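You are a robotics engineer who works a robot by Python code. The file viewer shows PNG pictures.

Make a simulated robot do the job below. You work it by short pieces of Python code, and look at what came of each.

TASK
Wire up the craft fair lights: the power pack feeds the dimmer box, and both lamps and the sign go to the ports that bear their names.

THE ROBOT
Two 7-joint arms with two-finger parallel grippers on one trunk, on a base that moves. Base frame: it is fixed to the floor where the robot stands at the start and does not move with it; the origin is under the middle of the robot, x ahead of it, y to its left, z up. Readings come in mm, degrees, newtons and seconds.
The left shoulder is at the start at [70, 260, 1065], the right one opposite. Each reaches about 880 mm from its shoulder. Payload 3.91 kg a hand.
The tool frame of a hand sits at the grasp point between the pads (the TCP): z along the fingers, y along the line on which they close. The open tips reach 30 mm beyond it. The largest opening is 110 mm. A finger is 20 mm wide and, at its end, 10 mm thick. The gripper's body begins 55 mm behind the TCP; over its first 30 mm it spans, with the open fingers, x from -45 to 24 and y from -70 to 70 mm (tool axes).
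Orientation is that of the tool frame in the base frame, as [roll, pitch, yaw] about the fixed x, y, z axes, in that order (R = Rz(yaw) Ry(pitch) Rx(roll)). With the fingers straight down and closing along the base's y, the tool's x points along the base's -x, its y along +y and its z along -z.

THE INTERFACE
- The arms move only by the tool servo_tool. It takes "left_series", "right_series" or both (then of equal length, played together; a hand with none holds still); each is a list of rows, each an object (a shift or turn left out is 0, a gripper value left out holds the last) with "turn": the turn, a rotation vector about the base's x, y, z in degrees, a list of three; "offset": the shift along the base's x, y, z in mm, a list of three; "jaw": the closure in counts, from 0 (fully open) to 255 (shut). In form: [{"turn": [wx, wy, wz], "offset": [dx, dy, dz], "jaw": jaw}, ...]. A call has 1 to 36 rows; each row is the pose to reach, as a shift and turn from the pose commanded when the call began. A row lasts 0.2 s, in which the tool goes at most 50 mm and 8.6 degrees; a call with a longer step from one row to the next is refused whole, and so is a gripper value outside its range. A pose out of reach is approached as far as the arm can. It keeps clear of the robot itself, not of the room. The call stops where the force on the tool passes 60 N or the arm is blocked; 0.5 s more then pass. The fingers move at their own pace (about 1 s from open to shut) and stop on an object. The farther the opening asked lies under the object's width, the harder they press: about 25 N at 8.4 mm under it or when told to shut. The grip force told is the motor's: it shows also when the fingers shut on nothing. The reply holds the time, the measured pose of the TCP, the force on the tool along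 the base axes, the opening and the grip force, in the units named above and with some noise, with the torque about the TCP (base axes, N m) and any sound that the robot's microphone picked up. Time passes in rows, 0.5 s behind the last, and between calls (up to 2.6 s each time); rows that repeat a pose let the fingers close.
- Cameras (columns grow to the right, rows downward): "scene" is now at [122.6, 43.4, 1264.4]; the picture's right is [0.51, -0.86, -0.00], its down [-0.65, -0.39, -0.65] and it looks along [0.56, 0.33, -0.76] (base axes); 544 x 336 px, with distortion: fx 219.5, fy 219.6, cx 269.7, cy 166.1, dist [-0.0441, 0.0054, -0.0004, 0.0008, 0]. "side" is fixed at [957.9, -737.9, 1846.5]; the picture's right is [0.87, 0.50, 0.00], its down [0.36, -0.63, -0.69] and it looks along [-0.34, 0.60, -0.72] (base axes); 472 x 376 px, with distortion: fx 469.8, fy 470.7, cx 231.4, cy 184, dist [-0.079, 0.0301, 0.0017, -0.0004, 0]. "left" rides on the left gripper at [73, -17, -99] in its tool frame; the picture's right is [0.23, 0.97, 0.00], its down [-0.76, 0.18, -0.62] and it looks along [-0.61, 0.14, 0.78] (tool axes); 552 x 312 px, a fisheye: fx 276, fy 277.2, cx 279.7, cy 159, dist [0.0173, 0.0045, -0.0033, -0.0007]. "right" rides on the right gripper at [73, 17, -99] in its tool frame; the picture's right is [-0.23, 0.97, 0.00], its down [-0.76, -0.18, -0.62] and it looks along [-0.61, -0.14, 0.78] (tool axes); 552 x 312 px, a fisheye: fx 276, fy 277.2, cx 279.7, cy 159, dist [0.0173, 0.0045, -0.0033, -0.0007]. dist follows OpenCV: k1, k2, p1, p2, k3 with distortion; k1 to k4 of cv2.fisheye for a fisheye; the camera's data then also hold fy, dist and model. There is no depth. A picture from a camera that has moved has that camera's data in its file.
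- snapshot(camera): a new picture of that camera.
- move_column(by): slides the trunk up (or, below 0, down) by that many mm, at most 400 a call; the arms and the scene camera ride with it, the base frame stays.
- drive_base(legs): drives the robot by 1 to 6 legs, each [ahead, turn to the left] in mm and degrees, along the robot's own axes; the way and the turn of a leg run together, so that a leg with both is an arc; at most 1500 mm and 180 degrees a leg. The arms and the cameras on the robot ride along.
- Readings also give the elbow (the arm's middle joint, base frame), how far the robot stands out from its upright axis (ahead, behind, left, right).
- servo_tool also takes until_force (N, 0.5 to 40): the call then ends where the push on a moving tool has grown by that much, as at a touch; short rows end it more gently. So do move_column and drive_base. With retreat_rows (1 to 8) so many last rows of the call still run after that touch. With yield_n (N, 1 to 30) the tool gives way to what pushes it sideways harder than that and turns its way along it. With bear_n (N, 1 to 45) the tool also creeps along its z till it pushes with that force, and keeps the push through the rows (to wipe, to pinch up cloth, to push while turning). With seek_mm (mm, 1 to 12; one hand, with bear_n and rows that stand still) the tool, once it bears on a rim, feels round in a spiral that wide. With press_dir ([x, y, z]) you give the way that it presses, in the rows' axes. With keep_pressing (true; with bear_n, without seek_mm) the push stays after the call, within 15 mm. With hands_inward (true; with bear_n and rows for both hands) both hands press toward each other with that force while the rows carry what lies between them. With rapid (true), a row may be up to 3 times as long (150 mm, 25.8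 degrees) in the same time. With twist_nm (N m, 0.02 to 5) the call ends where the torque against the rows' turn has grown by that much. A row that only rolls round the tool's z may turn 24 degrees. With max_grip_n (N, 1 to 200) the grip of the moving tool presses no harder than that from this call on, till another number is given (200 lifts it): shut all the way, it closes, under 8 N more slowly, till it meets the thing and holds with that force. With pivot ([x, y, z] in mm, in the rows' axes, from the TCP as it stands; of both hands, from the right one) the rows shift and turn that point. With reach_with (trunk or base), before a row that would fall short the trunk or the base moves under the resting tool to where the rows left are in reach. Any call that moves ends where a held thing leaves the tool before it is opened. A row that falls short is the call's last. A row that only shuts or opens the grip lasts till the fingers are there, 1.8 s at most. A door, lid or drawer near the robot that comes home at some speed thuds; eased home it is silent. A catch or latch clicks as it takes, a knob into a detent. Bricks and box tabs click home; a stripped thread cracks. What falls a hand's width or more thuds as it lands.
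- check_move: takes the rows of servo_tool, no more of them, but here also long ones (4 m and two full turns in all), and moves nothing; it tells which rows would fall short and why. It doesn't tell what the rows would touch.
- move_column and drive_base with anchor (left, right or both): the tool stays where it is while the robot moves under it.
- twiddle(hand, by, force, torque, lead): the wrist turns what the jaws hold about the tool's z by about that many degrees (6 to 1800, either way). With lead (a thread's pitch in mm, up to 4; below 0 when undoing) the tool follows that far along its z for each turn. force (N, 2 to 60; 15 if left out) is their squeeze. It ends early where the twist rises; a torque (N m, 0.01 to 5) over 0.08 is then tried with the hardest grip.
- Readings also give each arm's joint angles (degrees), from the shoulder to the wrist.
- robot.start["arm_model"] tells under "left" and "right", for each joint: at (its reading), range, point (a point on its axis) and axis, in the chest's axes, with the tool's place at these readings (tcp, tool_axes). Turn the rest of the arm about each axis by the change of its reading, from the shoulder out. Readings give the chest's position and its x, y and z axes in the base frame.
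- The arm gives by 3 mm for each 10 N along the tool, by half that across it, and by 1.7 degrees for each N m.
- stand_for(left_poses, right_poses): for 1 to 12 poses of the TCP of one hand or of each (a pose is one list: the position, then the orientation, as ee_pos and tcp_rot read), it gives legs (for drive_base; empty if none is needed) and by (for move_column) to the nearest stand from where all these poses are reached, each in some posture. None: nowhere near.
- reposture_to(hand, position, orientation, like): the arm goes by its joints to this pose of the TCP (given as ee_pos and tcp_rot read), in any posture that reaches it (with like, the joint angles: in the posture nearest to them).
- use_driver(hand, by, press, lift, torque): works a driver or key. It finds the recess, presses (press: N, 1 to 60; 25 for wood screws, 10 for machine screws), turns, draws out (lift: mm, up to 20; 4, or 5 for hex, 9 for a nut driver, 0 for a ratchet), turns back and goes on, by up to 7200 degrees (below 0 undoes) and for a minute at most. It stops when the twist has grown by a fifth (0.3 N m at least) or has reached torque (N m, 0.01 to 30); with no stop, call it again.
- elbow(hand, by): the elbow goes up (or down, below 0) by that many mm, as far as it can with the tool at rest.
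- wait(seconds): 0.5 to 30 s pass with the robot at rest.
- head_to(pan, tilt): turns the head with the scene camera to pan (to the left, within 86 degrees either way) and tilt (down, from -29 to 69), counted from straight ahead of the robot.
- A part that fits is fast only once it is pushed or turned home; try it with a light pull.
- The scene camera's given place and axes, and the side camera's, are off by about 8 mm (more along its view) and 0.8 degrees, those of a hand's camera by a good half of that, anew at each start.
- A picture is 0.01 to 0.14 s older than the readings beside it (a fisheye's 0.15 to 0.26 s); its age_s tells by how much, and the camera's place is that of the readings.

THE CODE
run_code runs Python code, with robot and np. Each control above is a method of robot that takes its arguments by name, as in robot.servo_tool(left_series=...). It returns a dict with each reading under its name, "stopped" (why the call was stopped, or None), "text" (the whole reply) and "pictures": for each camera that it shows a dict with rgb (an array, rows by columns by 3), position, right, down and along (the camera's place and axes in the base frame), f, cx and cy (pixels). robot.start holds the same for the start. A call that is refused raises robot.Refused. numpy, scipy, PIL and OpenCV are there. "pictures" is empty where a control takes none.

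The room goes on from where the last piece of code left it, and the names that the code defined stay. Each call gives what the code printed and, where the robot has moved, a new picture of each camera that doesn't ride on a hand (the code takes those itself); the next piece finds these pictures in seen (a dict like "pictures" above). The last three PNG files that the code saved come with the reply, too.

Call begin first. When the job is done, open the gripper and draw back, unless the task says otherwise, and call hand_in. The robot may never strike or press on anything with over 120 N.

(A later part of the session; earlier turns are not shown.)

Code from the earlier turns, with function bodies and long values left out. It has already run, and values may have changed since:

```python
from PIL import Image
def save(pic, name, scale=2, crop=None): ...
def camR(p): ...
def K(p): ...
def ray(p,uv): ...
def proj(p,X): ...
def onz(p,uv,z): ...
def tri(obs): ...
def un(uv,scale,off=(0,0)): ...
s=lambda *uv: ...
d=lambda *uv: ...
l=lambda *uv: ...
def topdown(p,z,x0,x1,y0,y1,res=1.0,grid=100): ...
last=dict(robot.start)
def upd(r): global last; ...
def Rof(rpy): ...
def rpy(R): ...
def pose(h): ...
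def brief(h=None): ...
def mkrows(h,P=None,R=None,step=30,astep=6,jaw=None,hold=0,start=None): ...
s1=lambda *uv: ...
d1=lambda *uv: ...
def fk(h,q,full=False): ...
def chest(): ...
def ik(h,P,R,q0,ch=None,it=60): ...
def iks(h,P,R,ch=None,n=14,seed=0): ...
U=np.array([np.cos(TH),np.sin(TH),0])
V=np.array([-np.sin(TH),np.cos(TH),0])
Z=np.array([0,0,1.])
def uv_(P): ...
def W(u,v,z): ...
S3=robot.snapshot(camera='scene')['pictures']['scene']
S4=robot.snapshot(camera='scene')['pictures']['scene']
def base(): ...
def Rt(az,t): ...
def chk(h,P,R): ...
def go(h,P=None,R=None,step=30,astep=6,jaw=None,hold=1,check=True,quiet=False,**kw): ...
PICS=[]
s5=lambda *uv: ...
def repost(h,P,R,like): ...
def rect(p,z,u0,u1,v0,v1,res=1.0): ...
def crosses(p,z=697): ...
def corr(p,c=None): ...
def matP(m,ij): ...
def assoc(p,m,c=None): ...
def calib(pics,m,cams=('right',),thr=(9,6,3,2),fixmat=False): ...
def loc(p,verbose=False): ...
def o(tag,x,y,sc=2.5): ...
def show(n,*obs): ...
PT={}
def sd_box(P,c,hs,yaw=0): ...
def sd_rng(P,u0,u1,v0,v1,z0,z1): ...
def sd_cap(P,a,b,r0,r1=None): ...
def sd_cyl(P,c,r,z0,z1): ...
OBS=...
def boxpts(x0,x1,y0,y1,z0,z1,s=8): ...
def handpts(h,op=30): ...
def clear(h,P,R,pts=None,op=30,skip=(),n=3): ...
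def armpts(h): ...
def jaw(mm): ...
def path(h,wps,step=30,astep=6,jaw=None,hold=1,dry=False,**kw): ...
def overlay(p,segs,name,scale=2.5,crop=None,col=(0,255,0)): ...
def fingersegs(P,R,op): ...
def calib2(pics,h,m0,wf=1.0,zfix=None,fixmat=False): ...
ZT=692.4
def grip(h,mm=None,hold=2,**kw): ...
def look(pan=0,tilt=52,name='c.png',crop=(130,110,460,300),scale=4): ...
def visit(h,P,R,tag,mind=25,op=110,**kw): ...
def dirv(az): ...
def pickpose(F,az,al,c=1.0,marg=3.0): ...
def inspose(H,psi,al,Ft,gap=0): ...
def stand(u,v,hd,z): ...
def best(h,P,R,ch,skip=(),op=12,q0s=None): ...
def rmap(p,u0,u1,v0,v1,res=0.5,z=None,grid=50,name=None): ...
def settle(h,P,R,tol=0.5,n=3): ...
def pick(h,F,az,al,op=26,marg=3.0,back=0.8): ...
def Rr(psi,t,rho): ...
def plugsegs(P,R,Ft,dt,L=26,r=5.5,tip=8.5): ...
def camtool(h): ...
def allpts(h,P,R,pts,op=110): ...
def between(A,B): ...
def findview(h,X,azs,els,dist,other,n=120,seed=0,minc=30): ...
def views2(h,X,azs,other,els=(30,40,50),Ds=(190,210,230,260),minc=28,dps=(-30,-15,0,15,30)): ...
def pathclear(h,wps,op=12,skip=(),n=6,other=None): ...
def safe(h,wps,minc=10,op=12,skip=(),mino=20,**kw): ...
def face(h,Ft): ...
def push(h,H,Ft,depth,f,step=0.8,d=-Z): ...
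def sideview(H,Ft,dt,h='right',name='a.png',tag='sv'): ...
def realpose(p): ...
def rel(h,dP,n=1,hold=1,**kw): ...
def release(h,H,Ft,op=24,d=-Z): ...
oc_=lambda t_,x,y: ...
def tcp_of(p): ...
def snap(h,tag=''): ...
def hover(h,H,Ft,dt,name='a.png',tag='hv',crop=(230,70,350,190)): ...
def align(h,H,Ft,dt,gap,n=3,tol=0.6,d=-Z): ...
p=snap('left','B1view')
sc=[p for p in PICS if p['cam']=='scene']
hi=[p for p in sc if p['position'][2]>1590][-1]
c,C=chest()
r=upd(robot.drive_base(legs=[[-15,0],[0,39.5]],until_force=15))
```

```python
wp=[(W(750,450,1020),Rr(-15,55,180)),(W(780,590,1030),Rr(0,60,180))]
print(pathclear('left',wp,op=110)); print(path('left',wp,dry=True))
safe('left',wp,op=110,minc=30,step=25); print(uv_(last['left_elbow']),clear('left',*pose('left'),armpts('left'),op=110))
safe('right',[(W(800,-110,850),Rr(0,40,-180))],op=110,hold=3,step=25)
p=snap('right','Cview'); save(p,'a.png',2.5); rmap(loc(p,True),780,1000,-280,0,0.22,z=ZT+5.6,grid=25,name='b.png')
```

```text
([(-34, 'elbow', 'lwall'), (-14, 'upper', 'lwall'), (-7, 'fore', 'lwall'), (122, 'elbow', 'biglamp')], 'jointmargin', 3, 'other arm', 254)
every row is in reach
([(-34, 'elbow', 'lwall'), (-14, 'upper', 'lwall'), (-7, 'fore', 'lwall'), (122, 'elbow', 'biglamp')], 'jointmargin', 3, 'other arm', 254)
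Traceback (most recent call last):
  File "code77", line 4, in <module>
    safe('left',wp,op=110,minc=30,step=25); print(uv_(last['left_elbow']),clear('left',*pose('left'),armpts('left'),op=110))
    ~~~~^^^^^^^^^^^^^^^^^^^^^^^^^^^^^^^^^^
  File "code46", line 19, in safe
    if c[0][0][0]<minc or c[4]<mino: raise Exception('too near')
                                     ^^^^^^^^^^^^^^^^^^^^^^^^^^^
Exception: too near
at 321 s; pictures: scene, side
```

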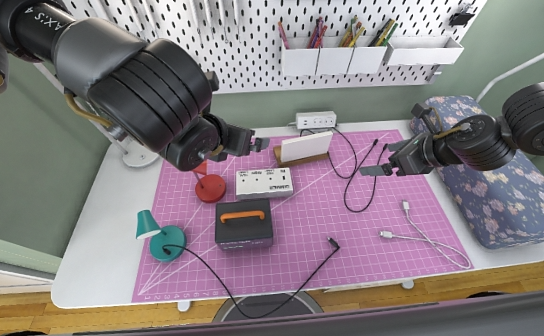

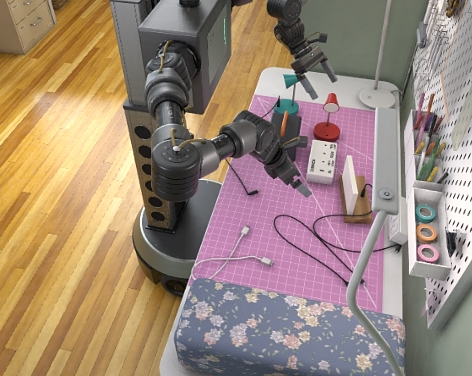

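```python
for wp in ([(W(760,380,1080),Rr(-20,60,180))],[(W(800,420,1080),Rr(-15,60,180))],[(W(820,450,1060),Rr(-10,55,180))],[(W(780,340,1120),Rr(-25,70,180))],[(W(850,480,1030),Rr(-5,45,180))]):
    print(uv_(wp[0][0]),pathclear('left',wp,op=110),path('left',wp,dry=True)[:60])
```

```text
[ 760.  380. 1080.] ([(125, 'elbow', 'biglamp'), (134, 'elbow', 'lwall'), (137, 'cam', 'biglamp'), (139, 'fing', 'redshade')], 'jointmargin', 6, 'other arm', 246) every row is in reach
[ 800.  420. 1080.] ([(88, 'elbow', 'lwall'), (108, 'upper', 'lwall'), (111, 'cam', 'biglamp'), (123, 'elbow', 'biglamp')], 'jointmargin', 6, 'other arm', 254) every row is in reach
[ 820.  450. 1060.] ([(76, 'elbow', 'lwall'), (96, 'upper', 'lwall'), (103, 'fore', 'lwall'), (122, 'elbow', 'biglamp')], 'jointmargin', 7, 'other arm', 259) every row is in reach
[ 780.  340. 1120.] ([(115, 'cam', 'biglamp'), (125, 'elbow', 'biglamp'), (128, 'elbow', 'lwall'), (145, 'upper', 'biglamp')], 'jointmargin', 6, 'other arm', 242) every row is in reach
[ 850.  480. 1030.] ([(71, 'elbow', 'lwall'), (91, 'upper', 'lwall'), (98, 'fore', 'lwall'), (119, 'elbow', 'biglamp')], 'jointmargin', 8, 'other arm', 263) every row is in reach
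at 321 s; pictures: scene, side
```

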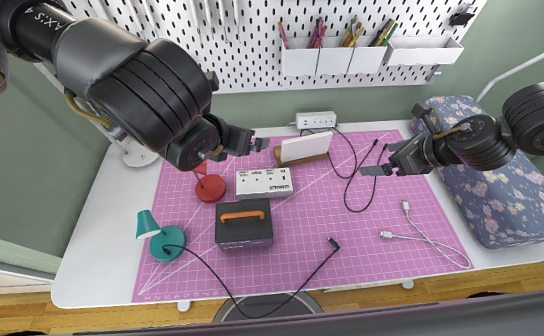

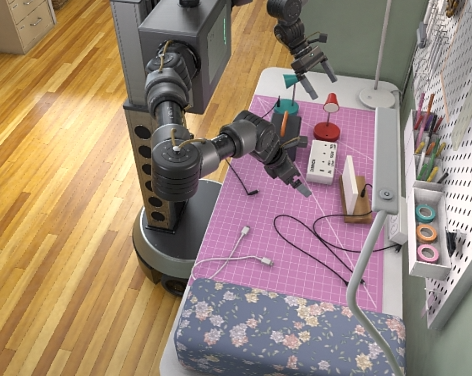

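```python
safe('left',[(W(780,400,1080),Rr(-18,60,180))],op=110,minc=30,step=15); print(uv_(last['left_elbow']),clear('left',*pose('left'),armpts('left'),op=110))
safe('right',[(W(820,-110,840),Rr(0,40,-180))],op=110,hold=3,step=25)
p=snap('right','Cview'); save(p,'a.png',2.5); rmap(loc(p,True),780,1000,-280,0,0.22,z=ZT+5.6,grid=25,name='b.png')
```

```text
([(106, 'elbow', 'lwall'), (124, 'cam', 'biglamp'), (124, 'elbow', 'biglamp'), (126, 'upper', 'lwall')], 'jointmargin', 6, 'other arm', 250)
left uvz [ 780.85  401.32 1080.8 ] F [0.6 0.7 0.4] open 110.0 q [ 121   27 -110  133  -63  -43   -6] stop None []
[ 602.31  685.16 1320.2 ] [(104, 'elbow', 'lwall'), (123, 'cam', 'biglamp'), (124, 'upper', 'lwall')]
([(69, 'fing', 'panel'), (104, 'cam', 'bins'), (110, 'body', 'panel'), (123, 'fing', 'signbase')], 'jointmargin', 9, 'other arm', 359)
right uvz [ 819.52 -112.19  840.3 ] F [-0.4 -0.3  0.1] open 109.7 q [  91   60 -112  109  -38  -34  -54] stop None []
Cview 69 dpos uvz [-1.77  0.28 -2.29] drot [-0.07 -0.13  0.03]
at 326 s; pictures: scene, side, a.png, b.png
```

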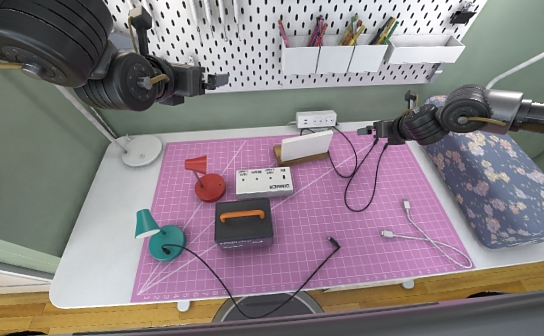

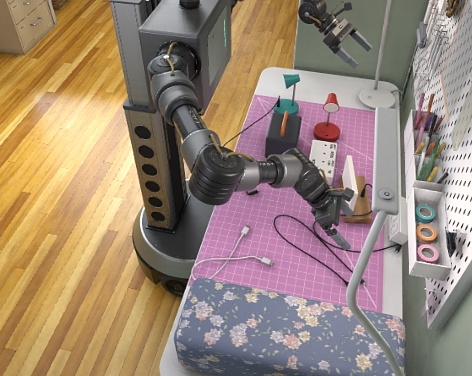

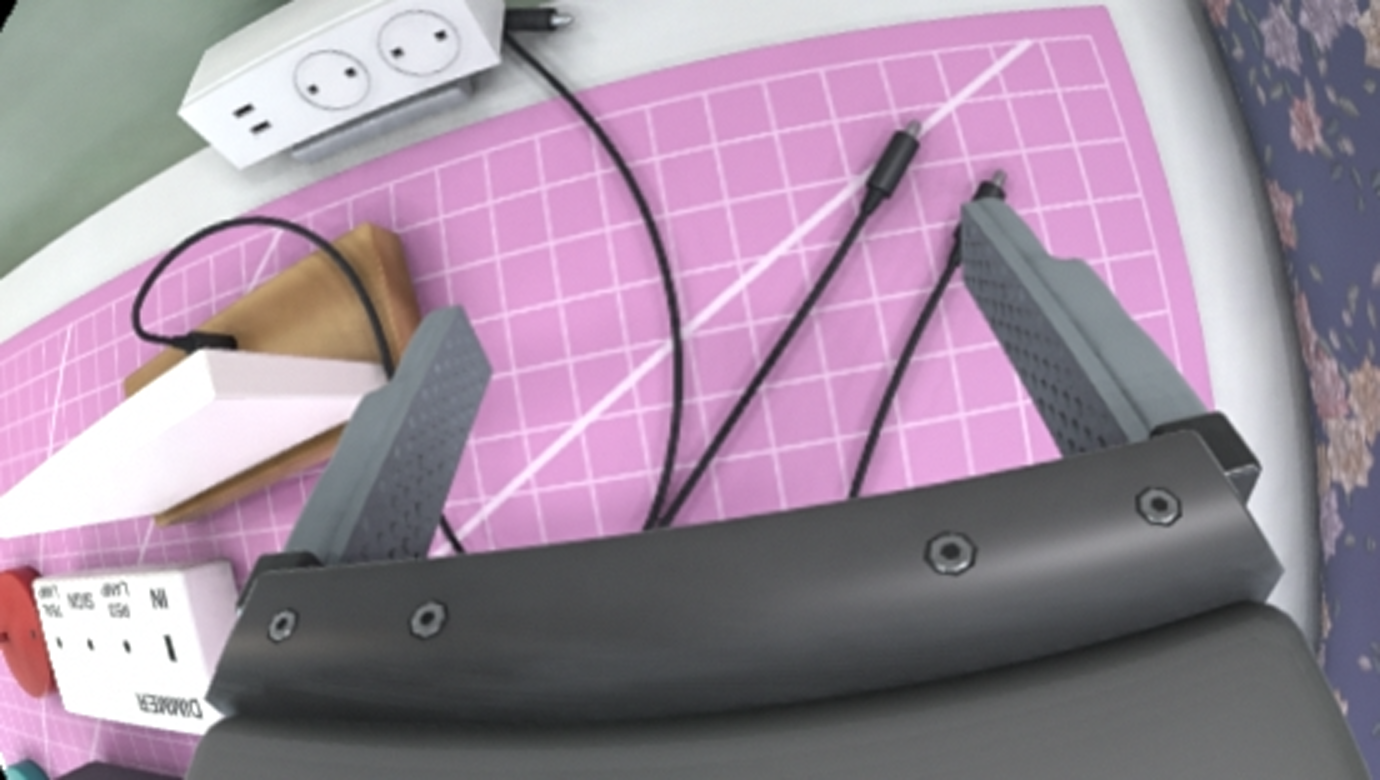

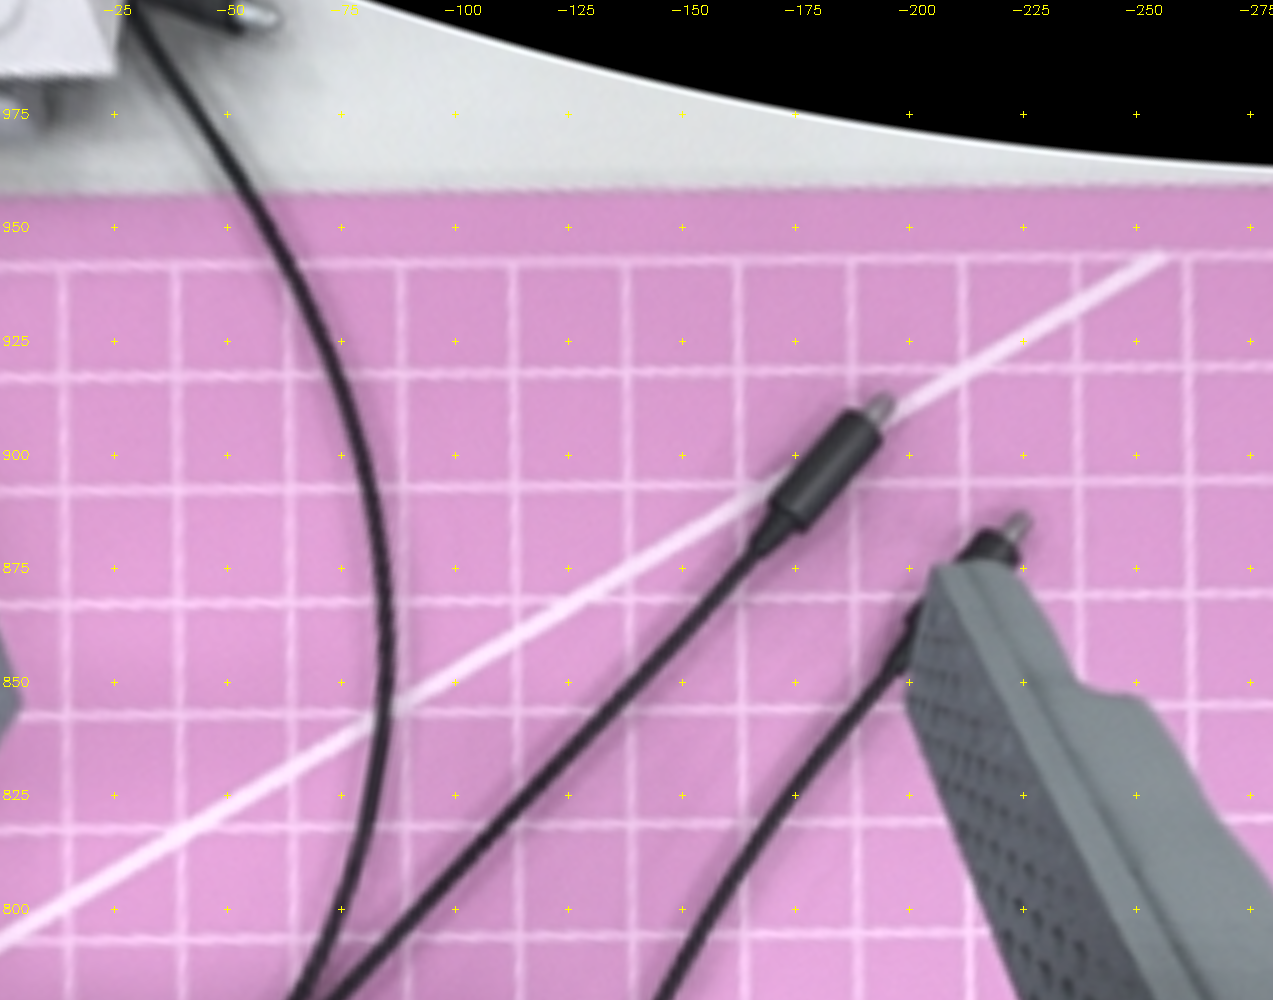

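```python
FC=W(906.7,-190.5,ZT+5.6); al=40
Pp,Rp,Ft,dt=pickpose(FC,-40,al)
safe('right',[(W(840,-140,840),Rr(-15,38,-90))],op=30,jaw=jaw(26),minc=30)
safe('right',[(W(860,-150,820),Rr(-38,40,0))],op=30,minc=30)
safe('right',[(Pp+25*Z,Rp)],op=30,minc=20,step=15,skip=[('fing','table')],hold=3)
print(clear('right',*pose('right'),armpts('right'),op=30,skip=[('fing','table')]))
p=snap('right','hovC'); Pr,Rr_=realpose(p); print('real-read',uv_(Pr-p['tcp_read'][0]),len(p['X']))
overlay(loc(p,True),fingersegs(Pp,Rp,26)+plugsegs(Pp,Rp,Ft,dt),'a.png',2.5)
```

```text
([(74, 'body', 'bins'), (100, 'body', 'panel'), (106, 'cam', 'bins'), (107, 'fing', 'table')], 'jointmargin', 23, 'other arm', 393)
right uvz [ 839.52 -137.76  840.  ] F [1.  0.2 0.6] open 25.2 q [ 83  56 -97 102 -54 -38  51] stop None []
([(67, 'body', 'bins'), (88, 'cam', 'panel'), (90, 'body', 'panel'), (98, 'fing', 'table')], 'jointmargin', 5, 'other arm', 364)
right uvz [ 860.06 -148.65  821.  ] F [ 0.7 -0.1 -0.6] open 25.2 q [ 72  46 -80  89 -76 -51 164] stop None []
([(59, 'cam', 'table'), (70, 'body', 'bins'), (81, 'cam', 'panel'), (82, 'body', 'table')], 'jointmargin', 9, 'other arm', 369)
right uvz [ 883.53 -171.76  747.2 ] F [0.2 0.8 0.6] open 25.2 q [ 66  44 -84  76 -55 -50 148] stop None []
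[(59, 'cam', 'table'), (82, 'body', 'table'), (82, 'cam', 'panel')]
real-read [-0.61 -0.61 -0.86] 38
at 336 s; pictures: scene, side, a.png
```

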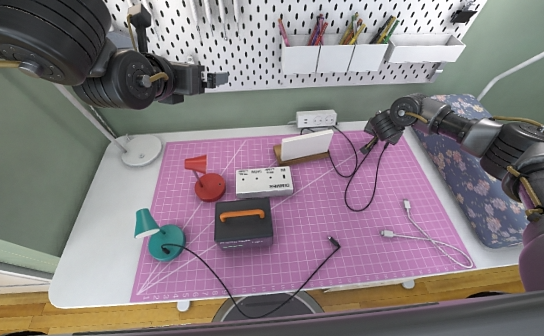

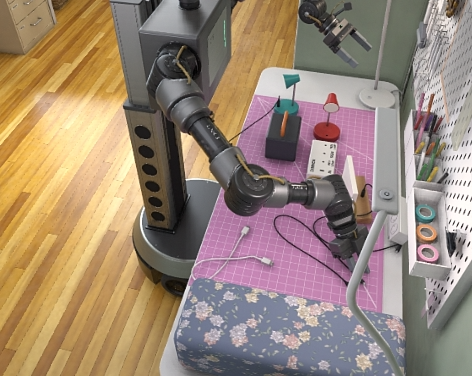

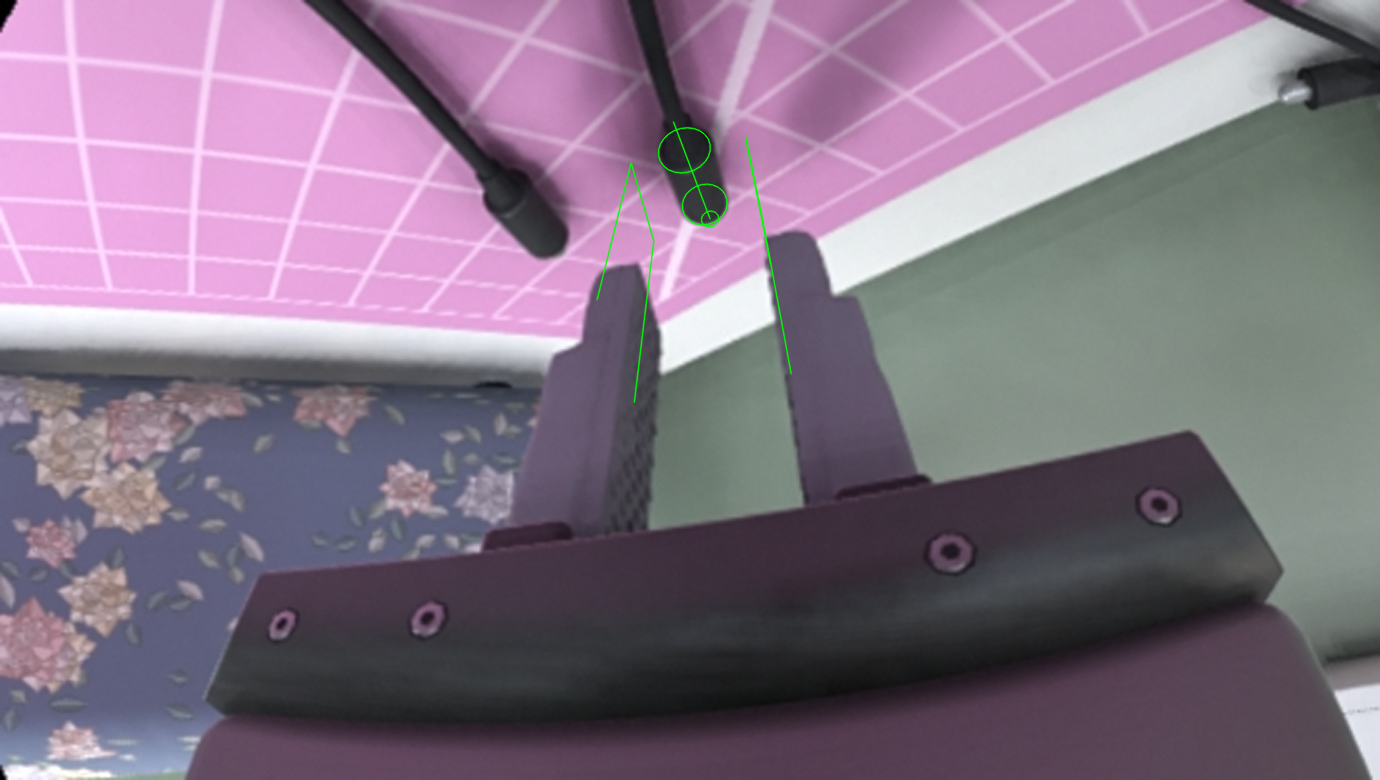

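```python
def pick2(h,F,az,al,dO,tag):
    dO=np.array(dO); dO[2]=0
    Ft,dt=pick(h,F-dO,az,al)
    p=snap(h,tag); Pr,Rr_=realpose(p); Fc=Rr_.T@(F-Pr); print('Ft read',Ft,'by camera',Fc,len(p['X']))
    Fc[1]=0.6 if h=='right' else -1.0; a=np.radians(al)
    return Fc,np.array([-np.cos(a),0,np.sin(a)])
def inhand(h,Ft,dt,name='a.png',tag='ih'):
    p=snap(h,tag); cr=(250,80,325,155)
    Image.fromarray(np.hstack([overlay(corr(p),[],None,9,cr),overlay(corr(p),plugsegs(*p['tcp'],Ft,dt),None,9,cr)])).save(name); return p
Ft,dt=pick2('right',FC,-40,al,Pr-p['tcp_read'][0],'gripC')
safe('right',[(pose('right')[0]+50*Z-10*U,None),(W(800,-160,850),Rr(-10,42,0))],step=15,hold=2,skip=[('fing','table')])
inhand('right',Ft,dt); p1=look(name='c.png',crop=(180,80,500,300),scale=4)
```

```text
right uvz [ 885.23 -169.74  728.7 ] F [0.1 0.4 0. ] open 25.2 q [ 65  42 -86  73 -50 -50 145] stop None []
settled 2 [-0.65 -0.45  0.49] [ 0.07 -0.03  0.26]
right uvz [ 884.38 -170.96  722.  ] F [-0.4 -0.3  1.3] open 25.2 q [ 64  42 -86  72 -48 -49 144] stop stopped in row 9 (right hand): the force on the tool changed by as much as was asked; the commanded pose now lies on the row's line, as far along as the tool got []
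touch at corner height 0.19079060956528338
right uvz [ 885.32 -170.18  722.9 ] F [0.1 0.5 0.1] open 25.2 q [ 64  42 -86  72 -49 -50 145] stop None []
err [0.95 0.46 0.1 ]
right open 11.0 gf 24.9 F [-1.4  0.4 -0.7] stop None
Ft read [-6.39 -0.7  37.82] by camera [-6.93  0.04 37.63] 29
([(42, 'cam', 'table'), (58, 'elbow', 'table'), (64, 'body', 'table'), (76, 'cam', 'signbase')], 'jointmargin', 13, 'other arm', 349)
right uvz [ 799.77 -160.98  850.5 ] F [ 0.1  0.5 -0.2] open 11.0 q [ 68  67 -80 111 -51 -42 127] stop None []
at 345 s; pictures: scene, side, a.png, c.png
```

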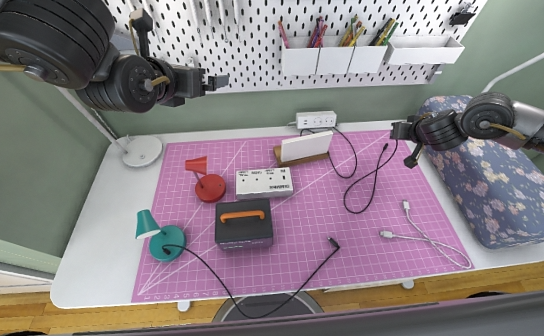

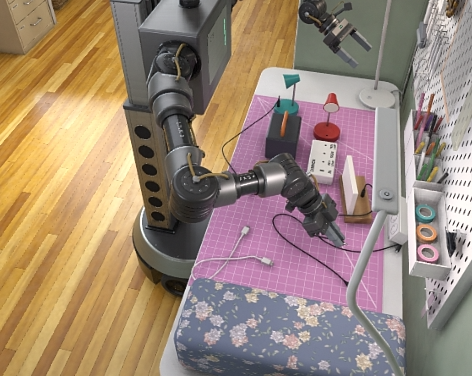

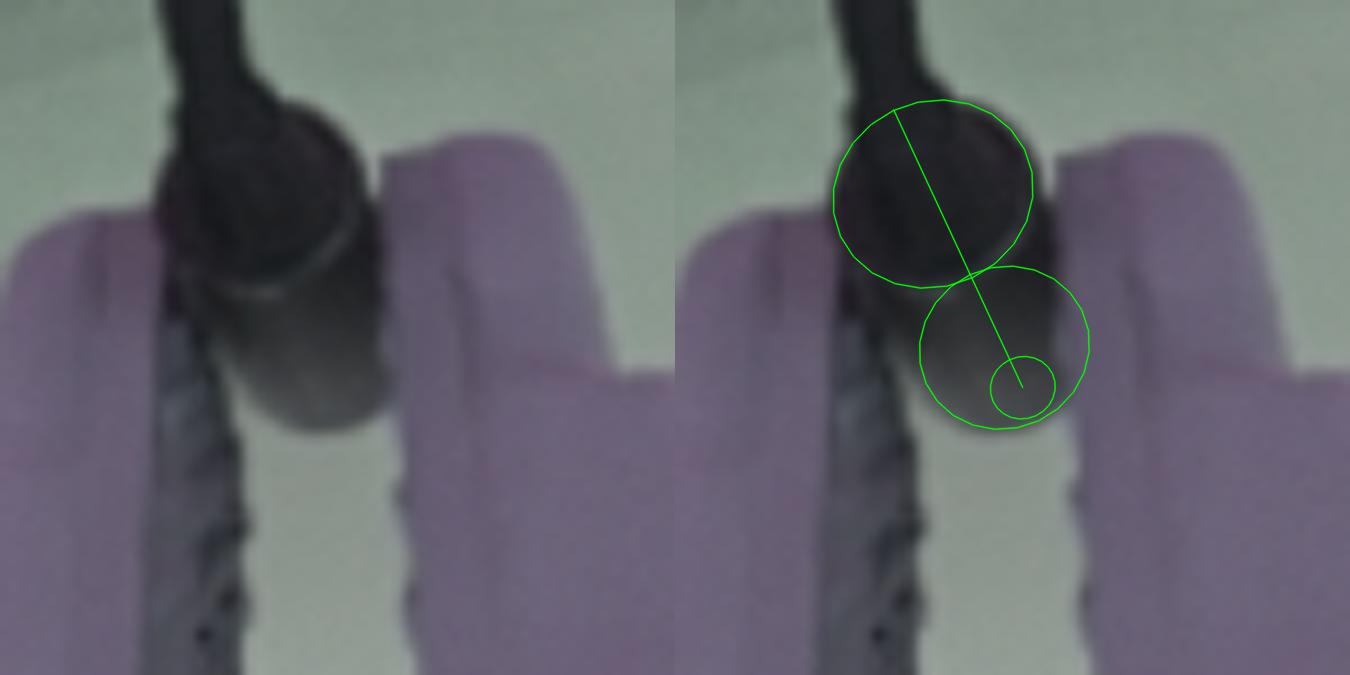

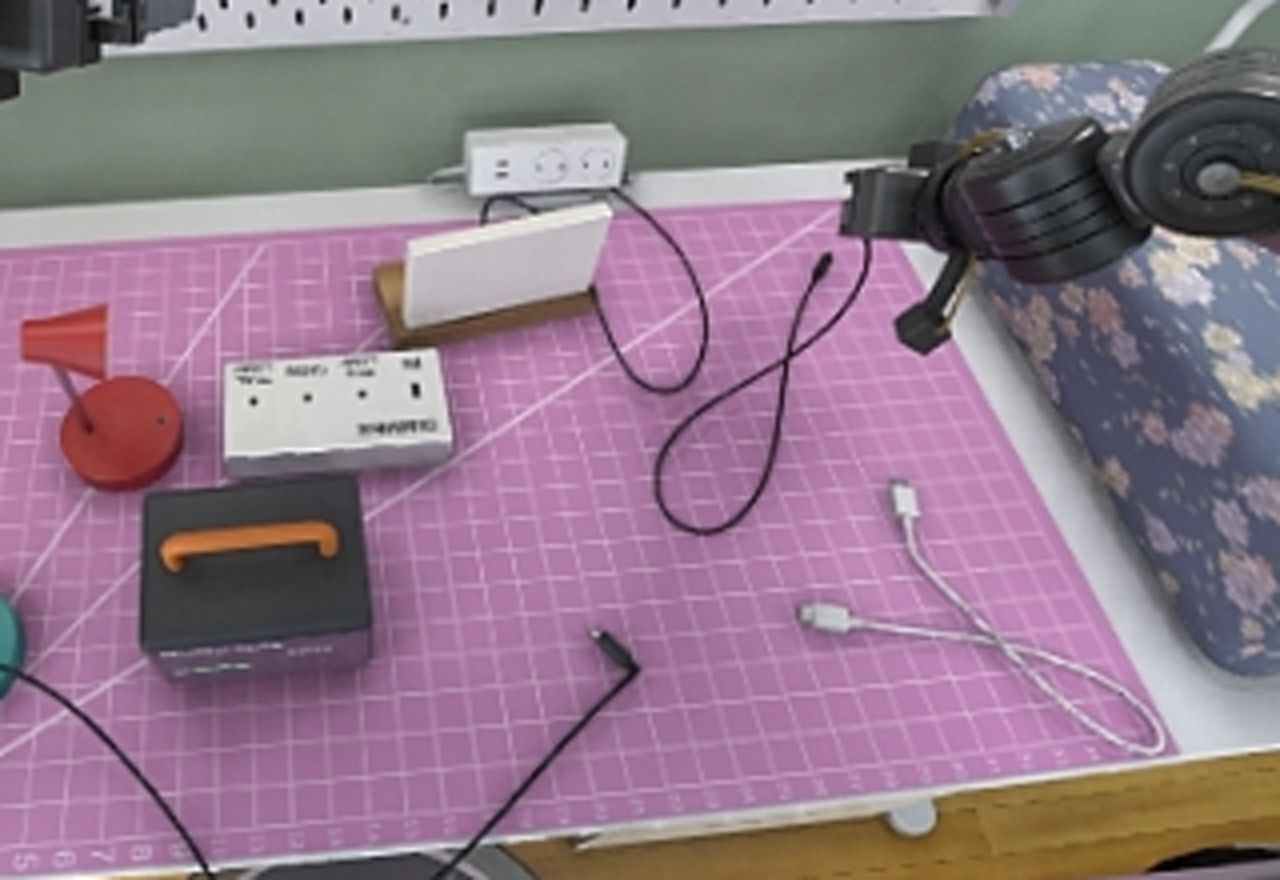

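```python
Ft=np.array([-7.0,0.55,37.5])
safe('right',[(W(750,-40,900),Rr(45,45,0)),(W(720,100,900),Rr(85,48,0))],step=15,astep=5,minc=25)
p1=look(name='a.png',crop=(180,80,500,300),scale=4); p2=snap('side'); save(p2,'b.png',4,(190,90,400,310))
safe('right',[(W(720,130,910),Rr(87,50,-90))],step=15,astep=5,minc=25)
p2=snap('side'); save(p2,'c.png',4,(190,90,400,310))
```

```text
([(97, 'fing', 'panel'), (113, 'body', 'panel'), (134, 'body', 'cushion'), (137, 'fing', 'table')], 'jointmargin', 25, 'other arm', 264)
right uvz [720.34 101.18 900.4 ] F [-0.6 -0.5 -0.4] open 11.0 q [ 74  54 -80 113 -48  12  64] stop None []
([(100, 'fing', 'panel'), (112, 'cam', 'bins'), (112, 'cam', 'panel'), (124, 'body', 'panel')], 'jointmargin', 31, 'other arm', 214)
right uvz [719.4  129.25 910.1 ] F [ 1.2 -0.4 -0.5] open 11.0 q [ 81  52 -88 113 -42  14 -23] stop None []
at 355 s; pictures: scene, side, a.png, b.png, c.png
```

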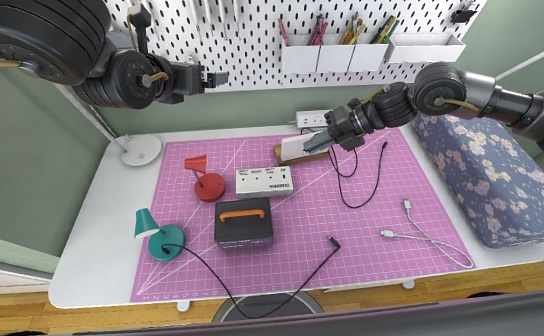

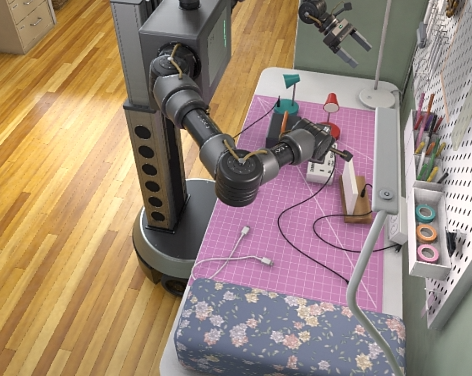

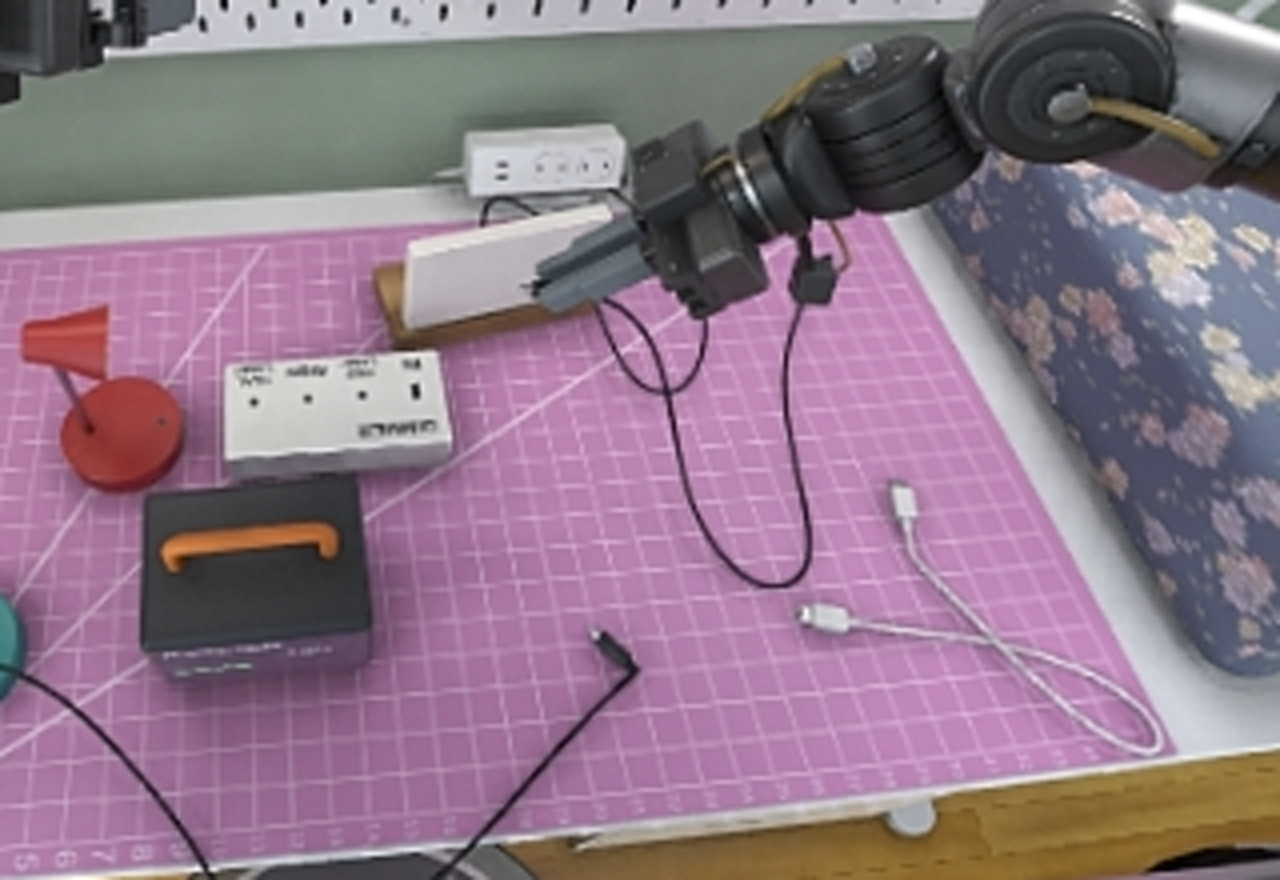

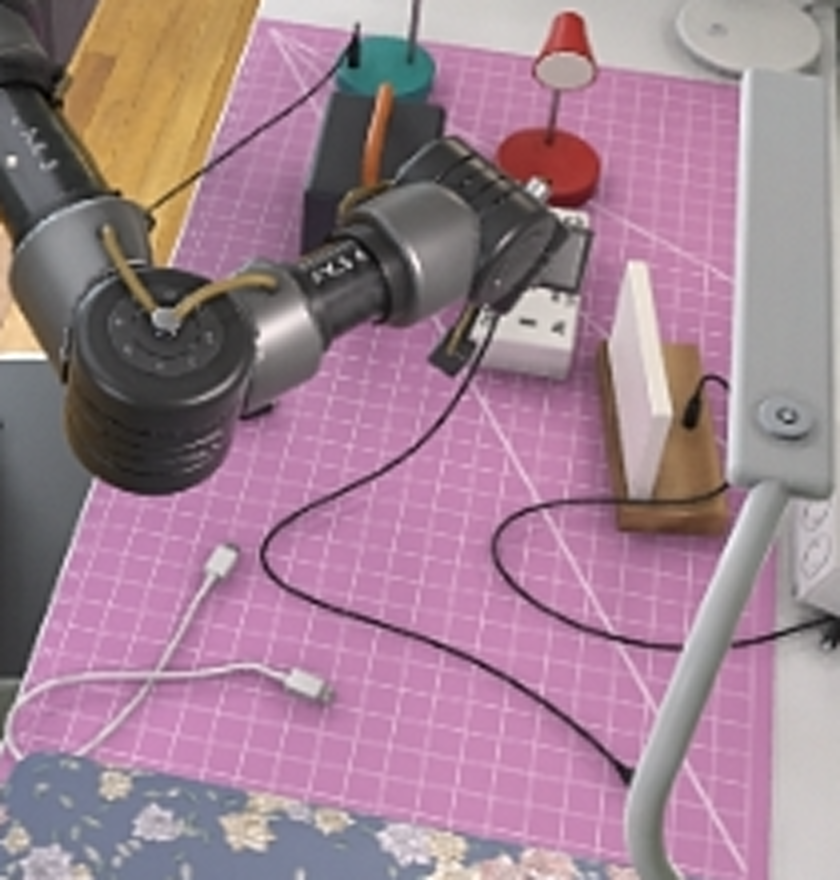

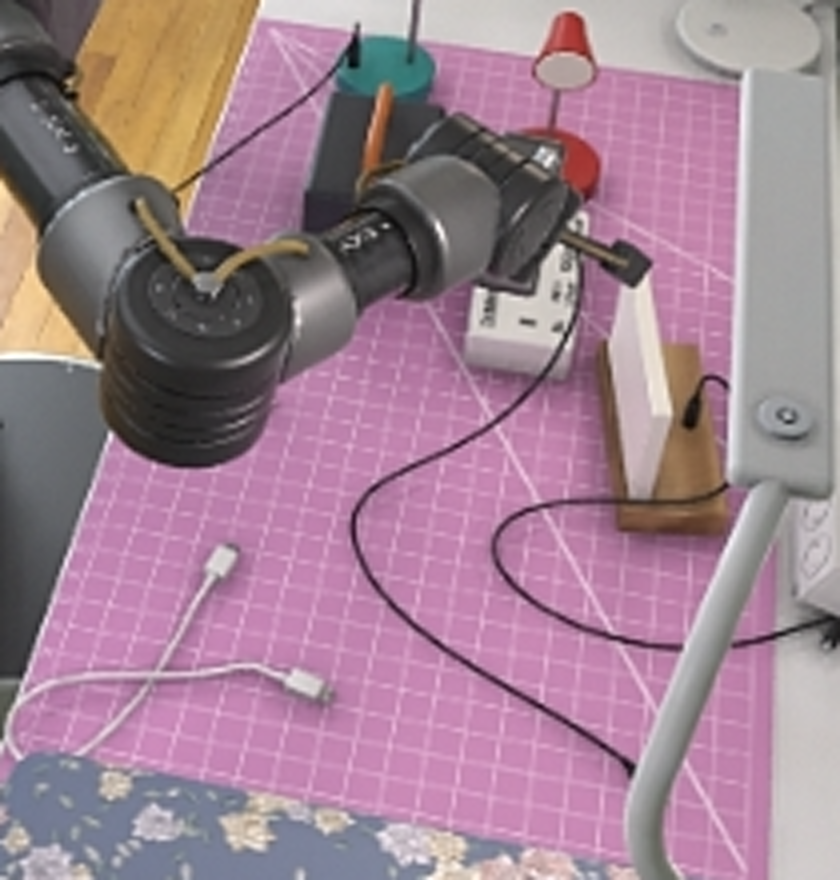

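```python
safe('right',[(W(725,160,900),Rr(87,50,-180))],step=15,astep=5,minc=25)
PSI=87
Pi,Ri=inspose(PT['red'],PSI,al,Ft,gap=26); print(uv_(Pi))
safe('right',[(W(728,280,840),Ri),(Pi-30*V+25*Z,Ri)],step=10,minc=12,hold=3)
p=snap('right','C5'); save(p,'a.png',2.5); p1=look(name='b.png',crop=(180,80,500,300),scale=4); p2=snap('side'); save(p2,'c.png',4,(190,90,400,310))
```

```text
([(88, 'fing', 'panel'), (90, 'body', 'panel'), (111, 'cam', 'bins'), (128, 'fing', 'pack')], 'jointmargin', 31, 'other arm', 187)
right uvz [725.52 160.66 899.5 ] F [ 0.3 -0.4  0.1] open 11.0 q [  83   47  -95  112  -36   12 -111] stop None []
[734.51 384.86 770.23]
([(19, 'body', 'pack'), (27, 'body', 'panel'), (38, 'fing', 'dimmer'), (65, 'body', 'handle')], 'jointmargin', 33, 'other arm', 93)
right uvz [732.63 355.44 793.9 ] F [-0.5 -0.3 -1.1] open 11.0 q [  71   17  -97   92  -29   -2 -112] stop None []
at 364 s; pictures: scene, side, a.png, b.png, c.png
```

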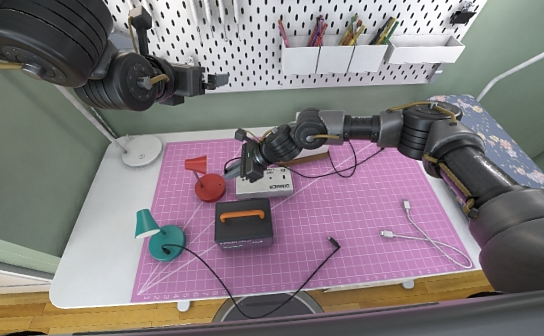

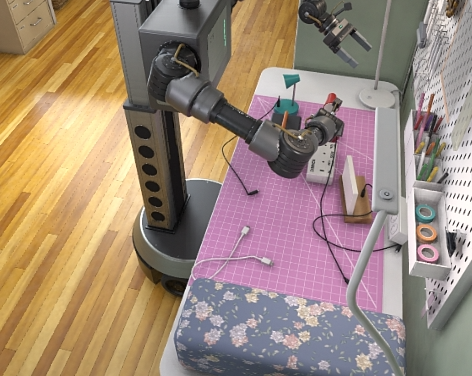

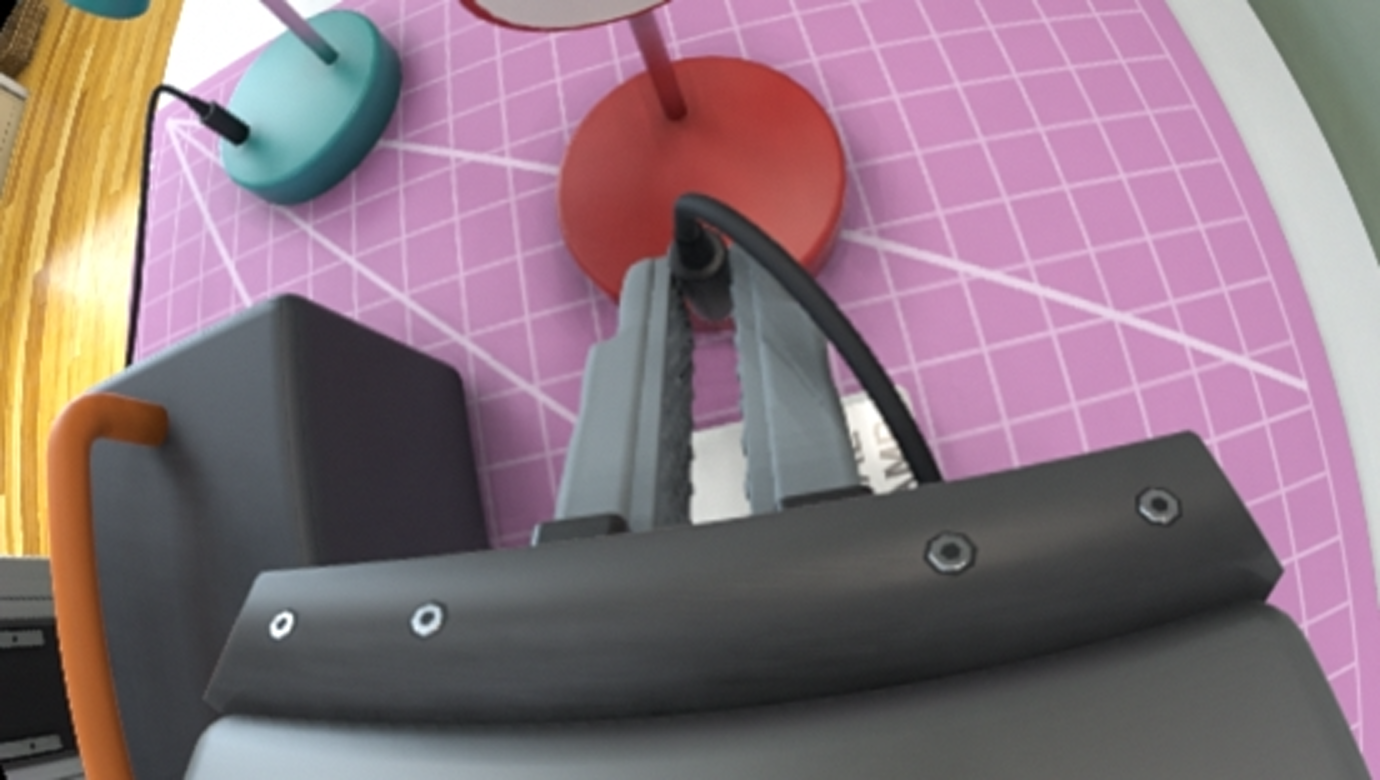

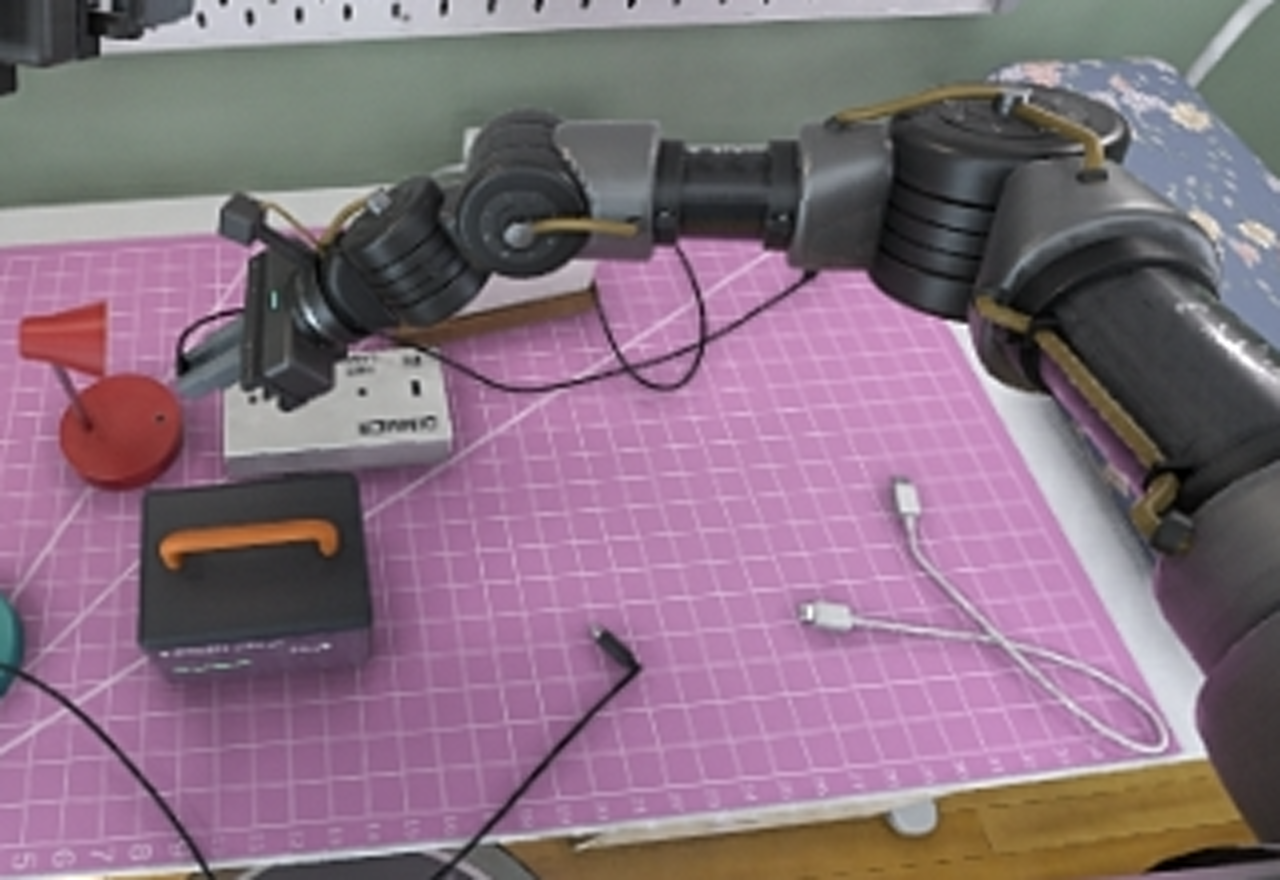

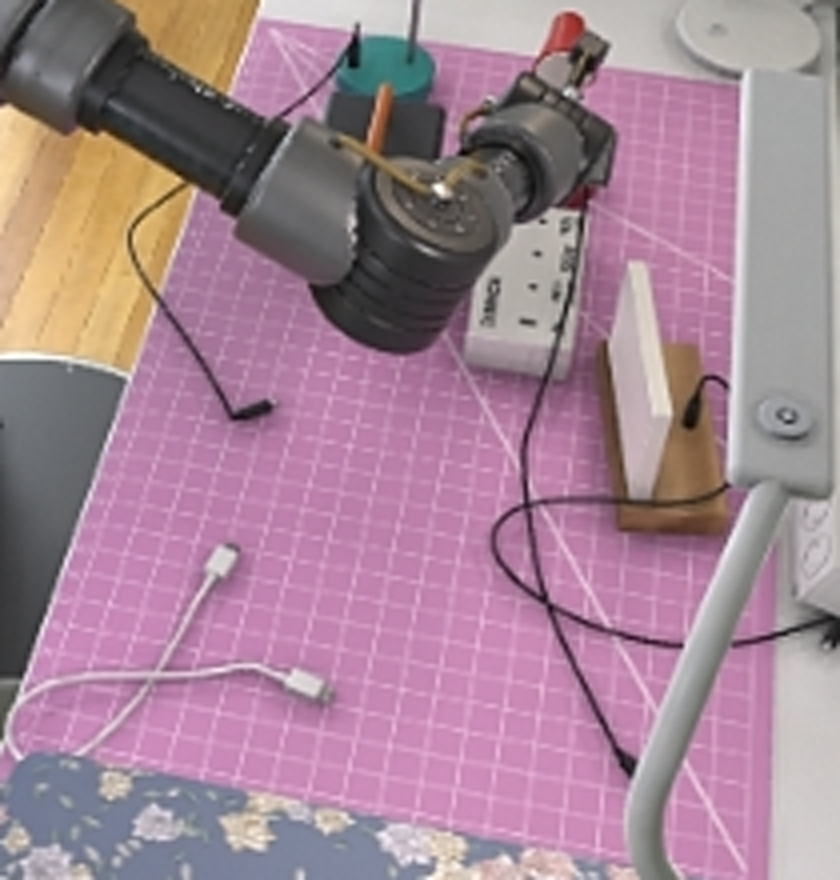

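```python
r=safe('right',[(Pi,Ri)],step=6,minc=10,hold=2,skip=[('fing','redbase')],until_force=5)
e,p=hover('right',PT['red'],Ft,dt,name='b.png')
e=align('right',PT['red'],Ft,dt,12.5,n=4)
print(clear('right',*pose('right'),armpts('right'),op=12,skip=[('fing','redbase')]))
r=push('right',PT['red'],Ft,1.0,5,step=0.6)
e,p=hover('right',PT['red'],Ft,dt)
```

```text
([(17, 'body', 'pack'), (35, 'fing', 'dimmer'), (39, 'body', 'dimmer'), (46, 'body', 'panel')], 'jointmargin', 36, 'other arm', 115)
right uvz [735.48 383.29 771.9 ] F [ 0.  -0.5  0.3] open 11.0 q [  69   12  -98   86  -28   -1 -114] stop None []
n 94 face-hole real [ 2.49 -1.94 27.51] cam [ 0.96 -1.48 27.94] read [ 0.72 -1.66 27.58] axis [ -0.26  -0.13 -57.3 ]
n 95 face-hole real [ 2.51 -1.93 27.49] cam [ 0.96 -1.48 27.94] read [ 0.72 -1.66 27.58] axis [ -0.27  -0.13 -57.3 ]
n 90 face-hole real [-0.05  1.74 13.2 ] cam [-0.56  1.24 12.79] read [-1.94  3.51 12.72] axis [ -0.22  -0.1  -57.3 ]
n 90 face-hole real [-0.41 -0.17 12.75] cam [-1.67 -0.99 12.54] read [-0.78  0.76 12.48] axis [ -0.25  -0.16 -57.3 ]
[(17, 'body', 'pack'), (25, 'body', 'dimmer'), (25, 'fing', 'dimmer')]
gap 4.83 lat [-0.53 -0.86  0.  ] F [-0.34  1.03  1.3 ] T [0.07, -0.01, -0.02] open 11.0 stop stopped in row 17 (right hand): the force on the tool change
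n 85 face-hole real [ 0.03 -0.03  4.7 ] cam [-1.26  0.53  4.1 ] read [-0.53 -0.86  4.83] axis [ -0.12   0.49 -57.3 ]
at 372 s; pictures: scene, side, b.png, a.png
```

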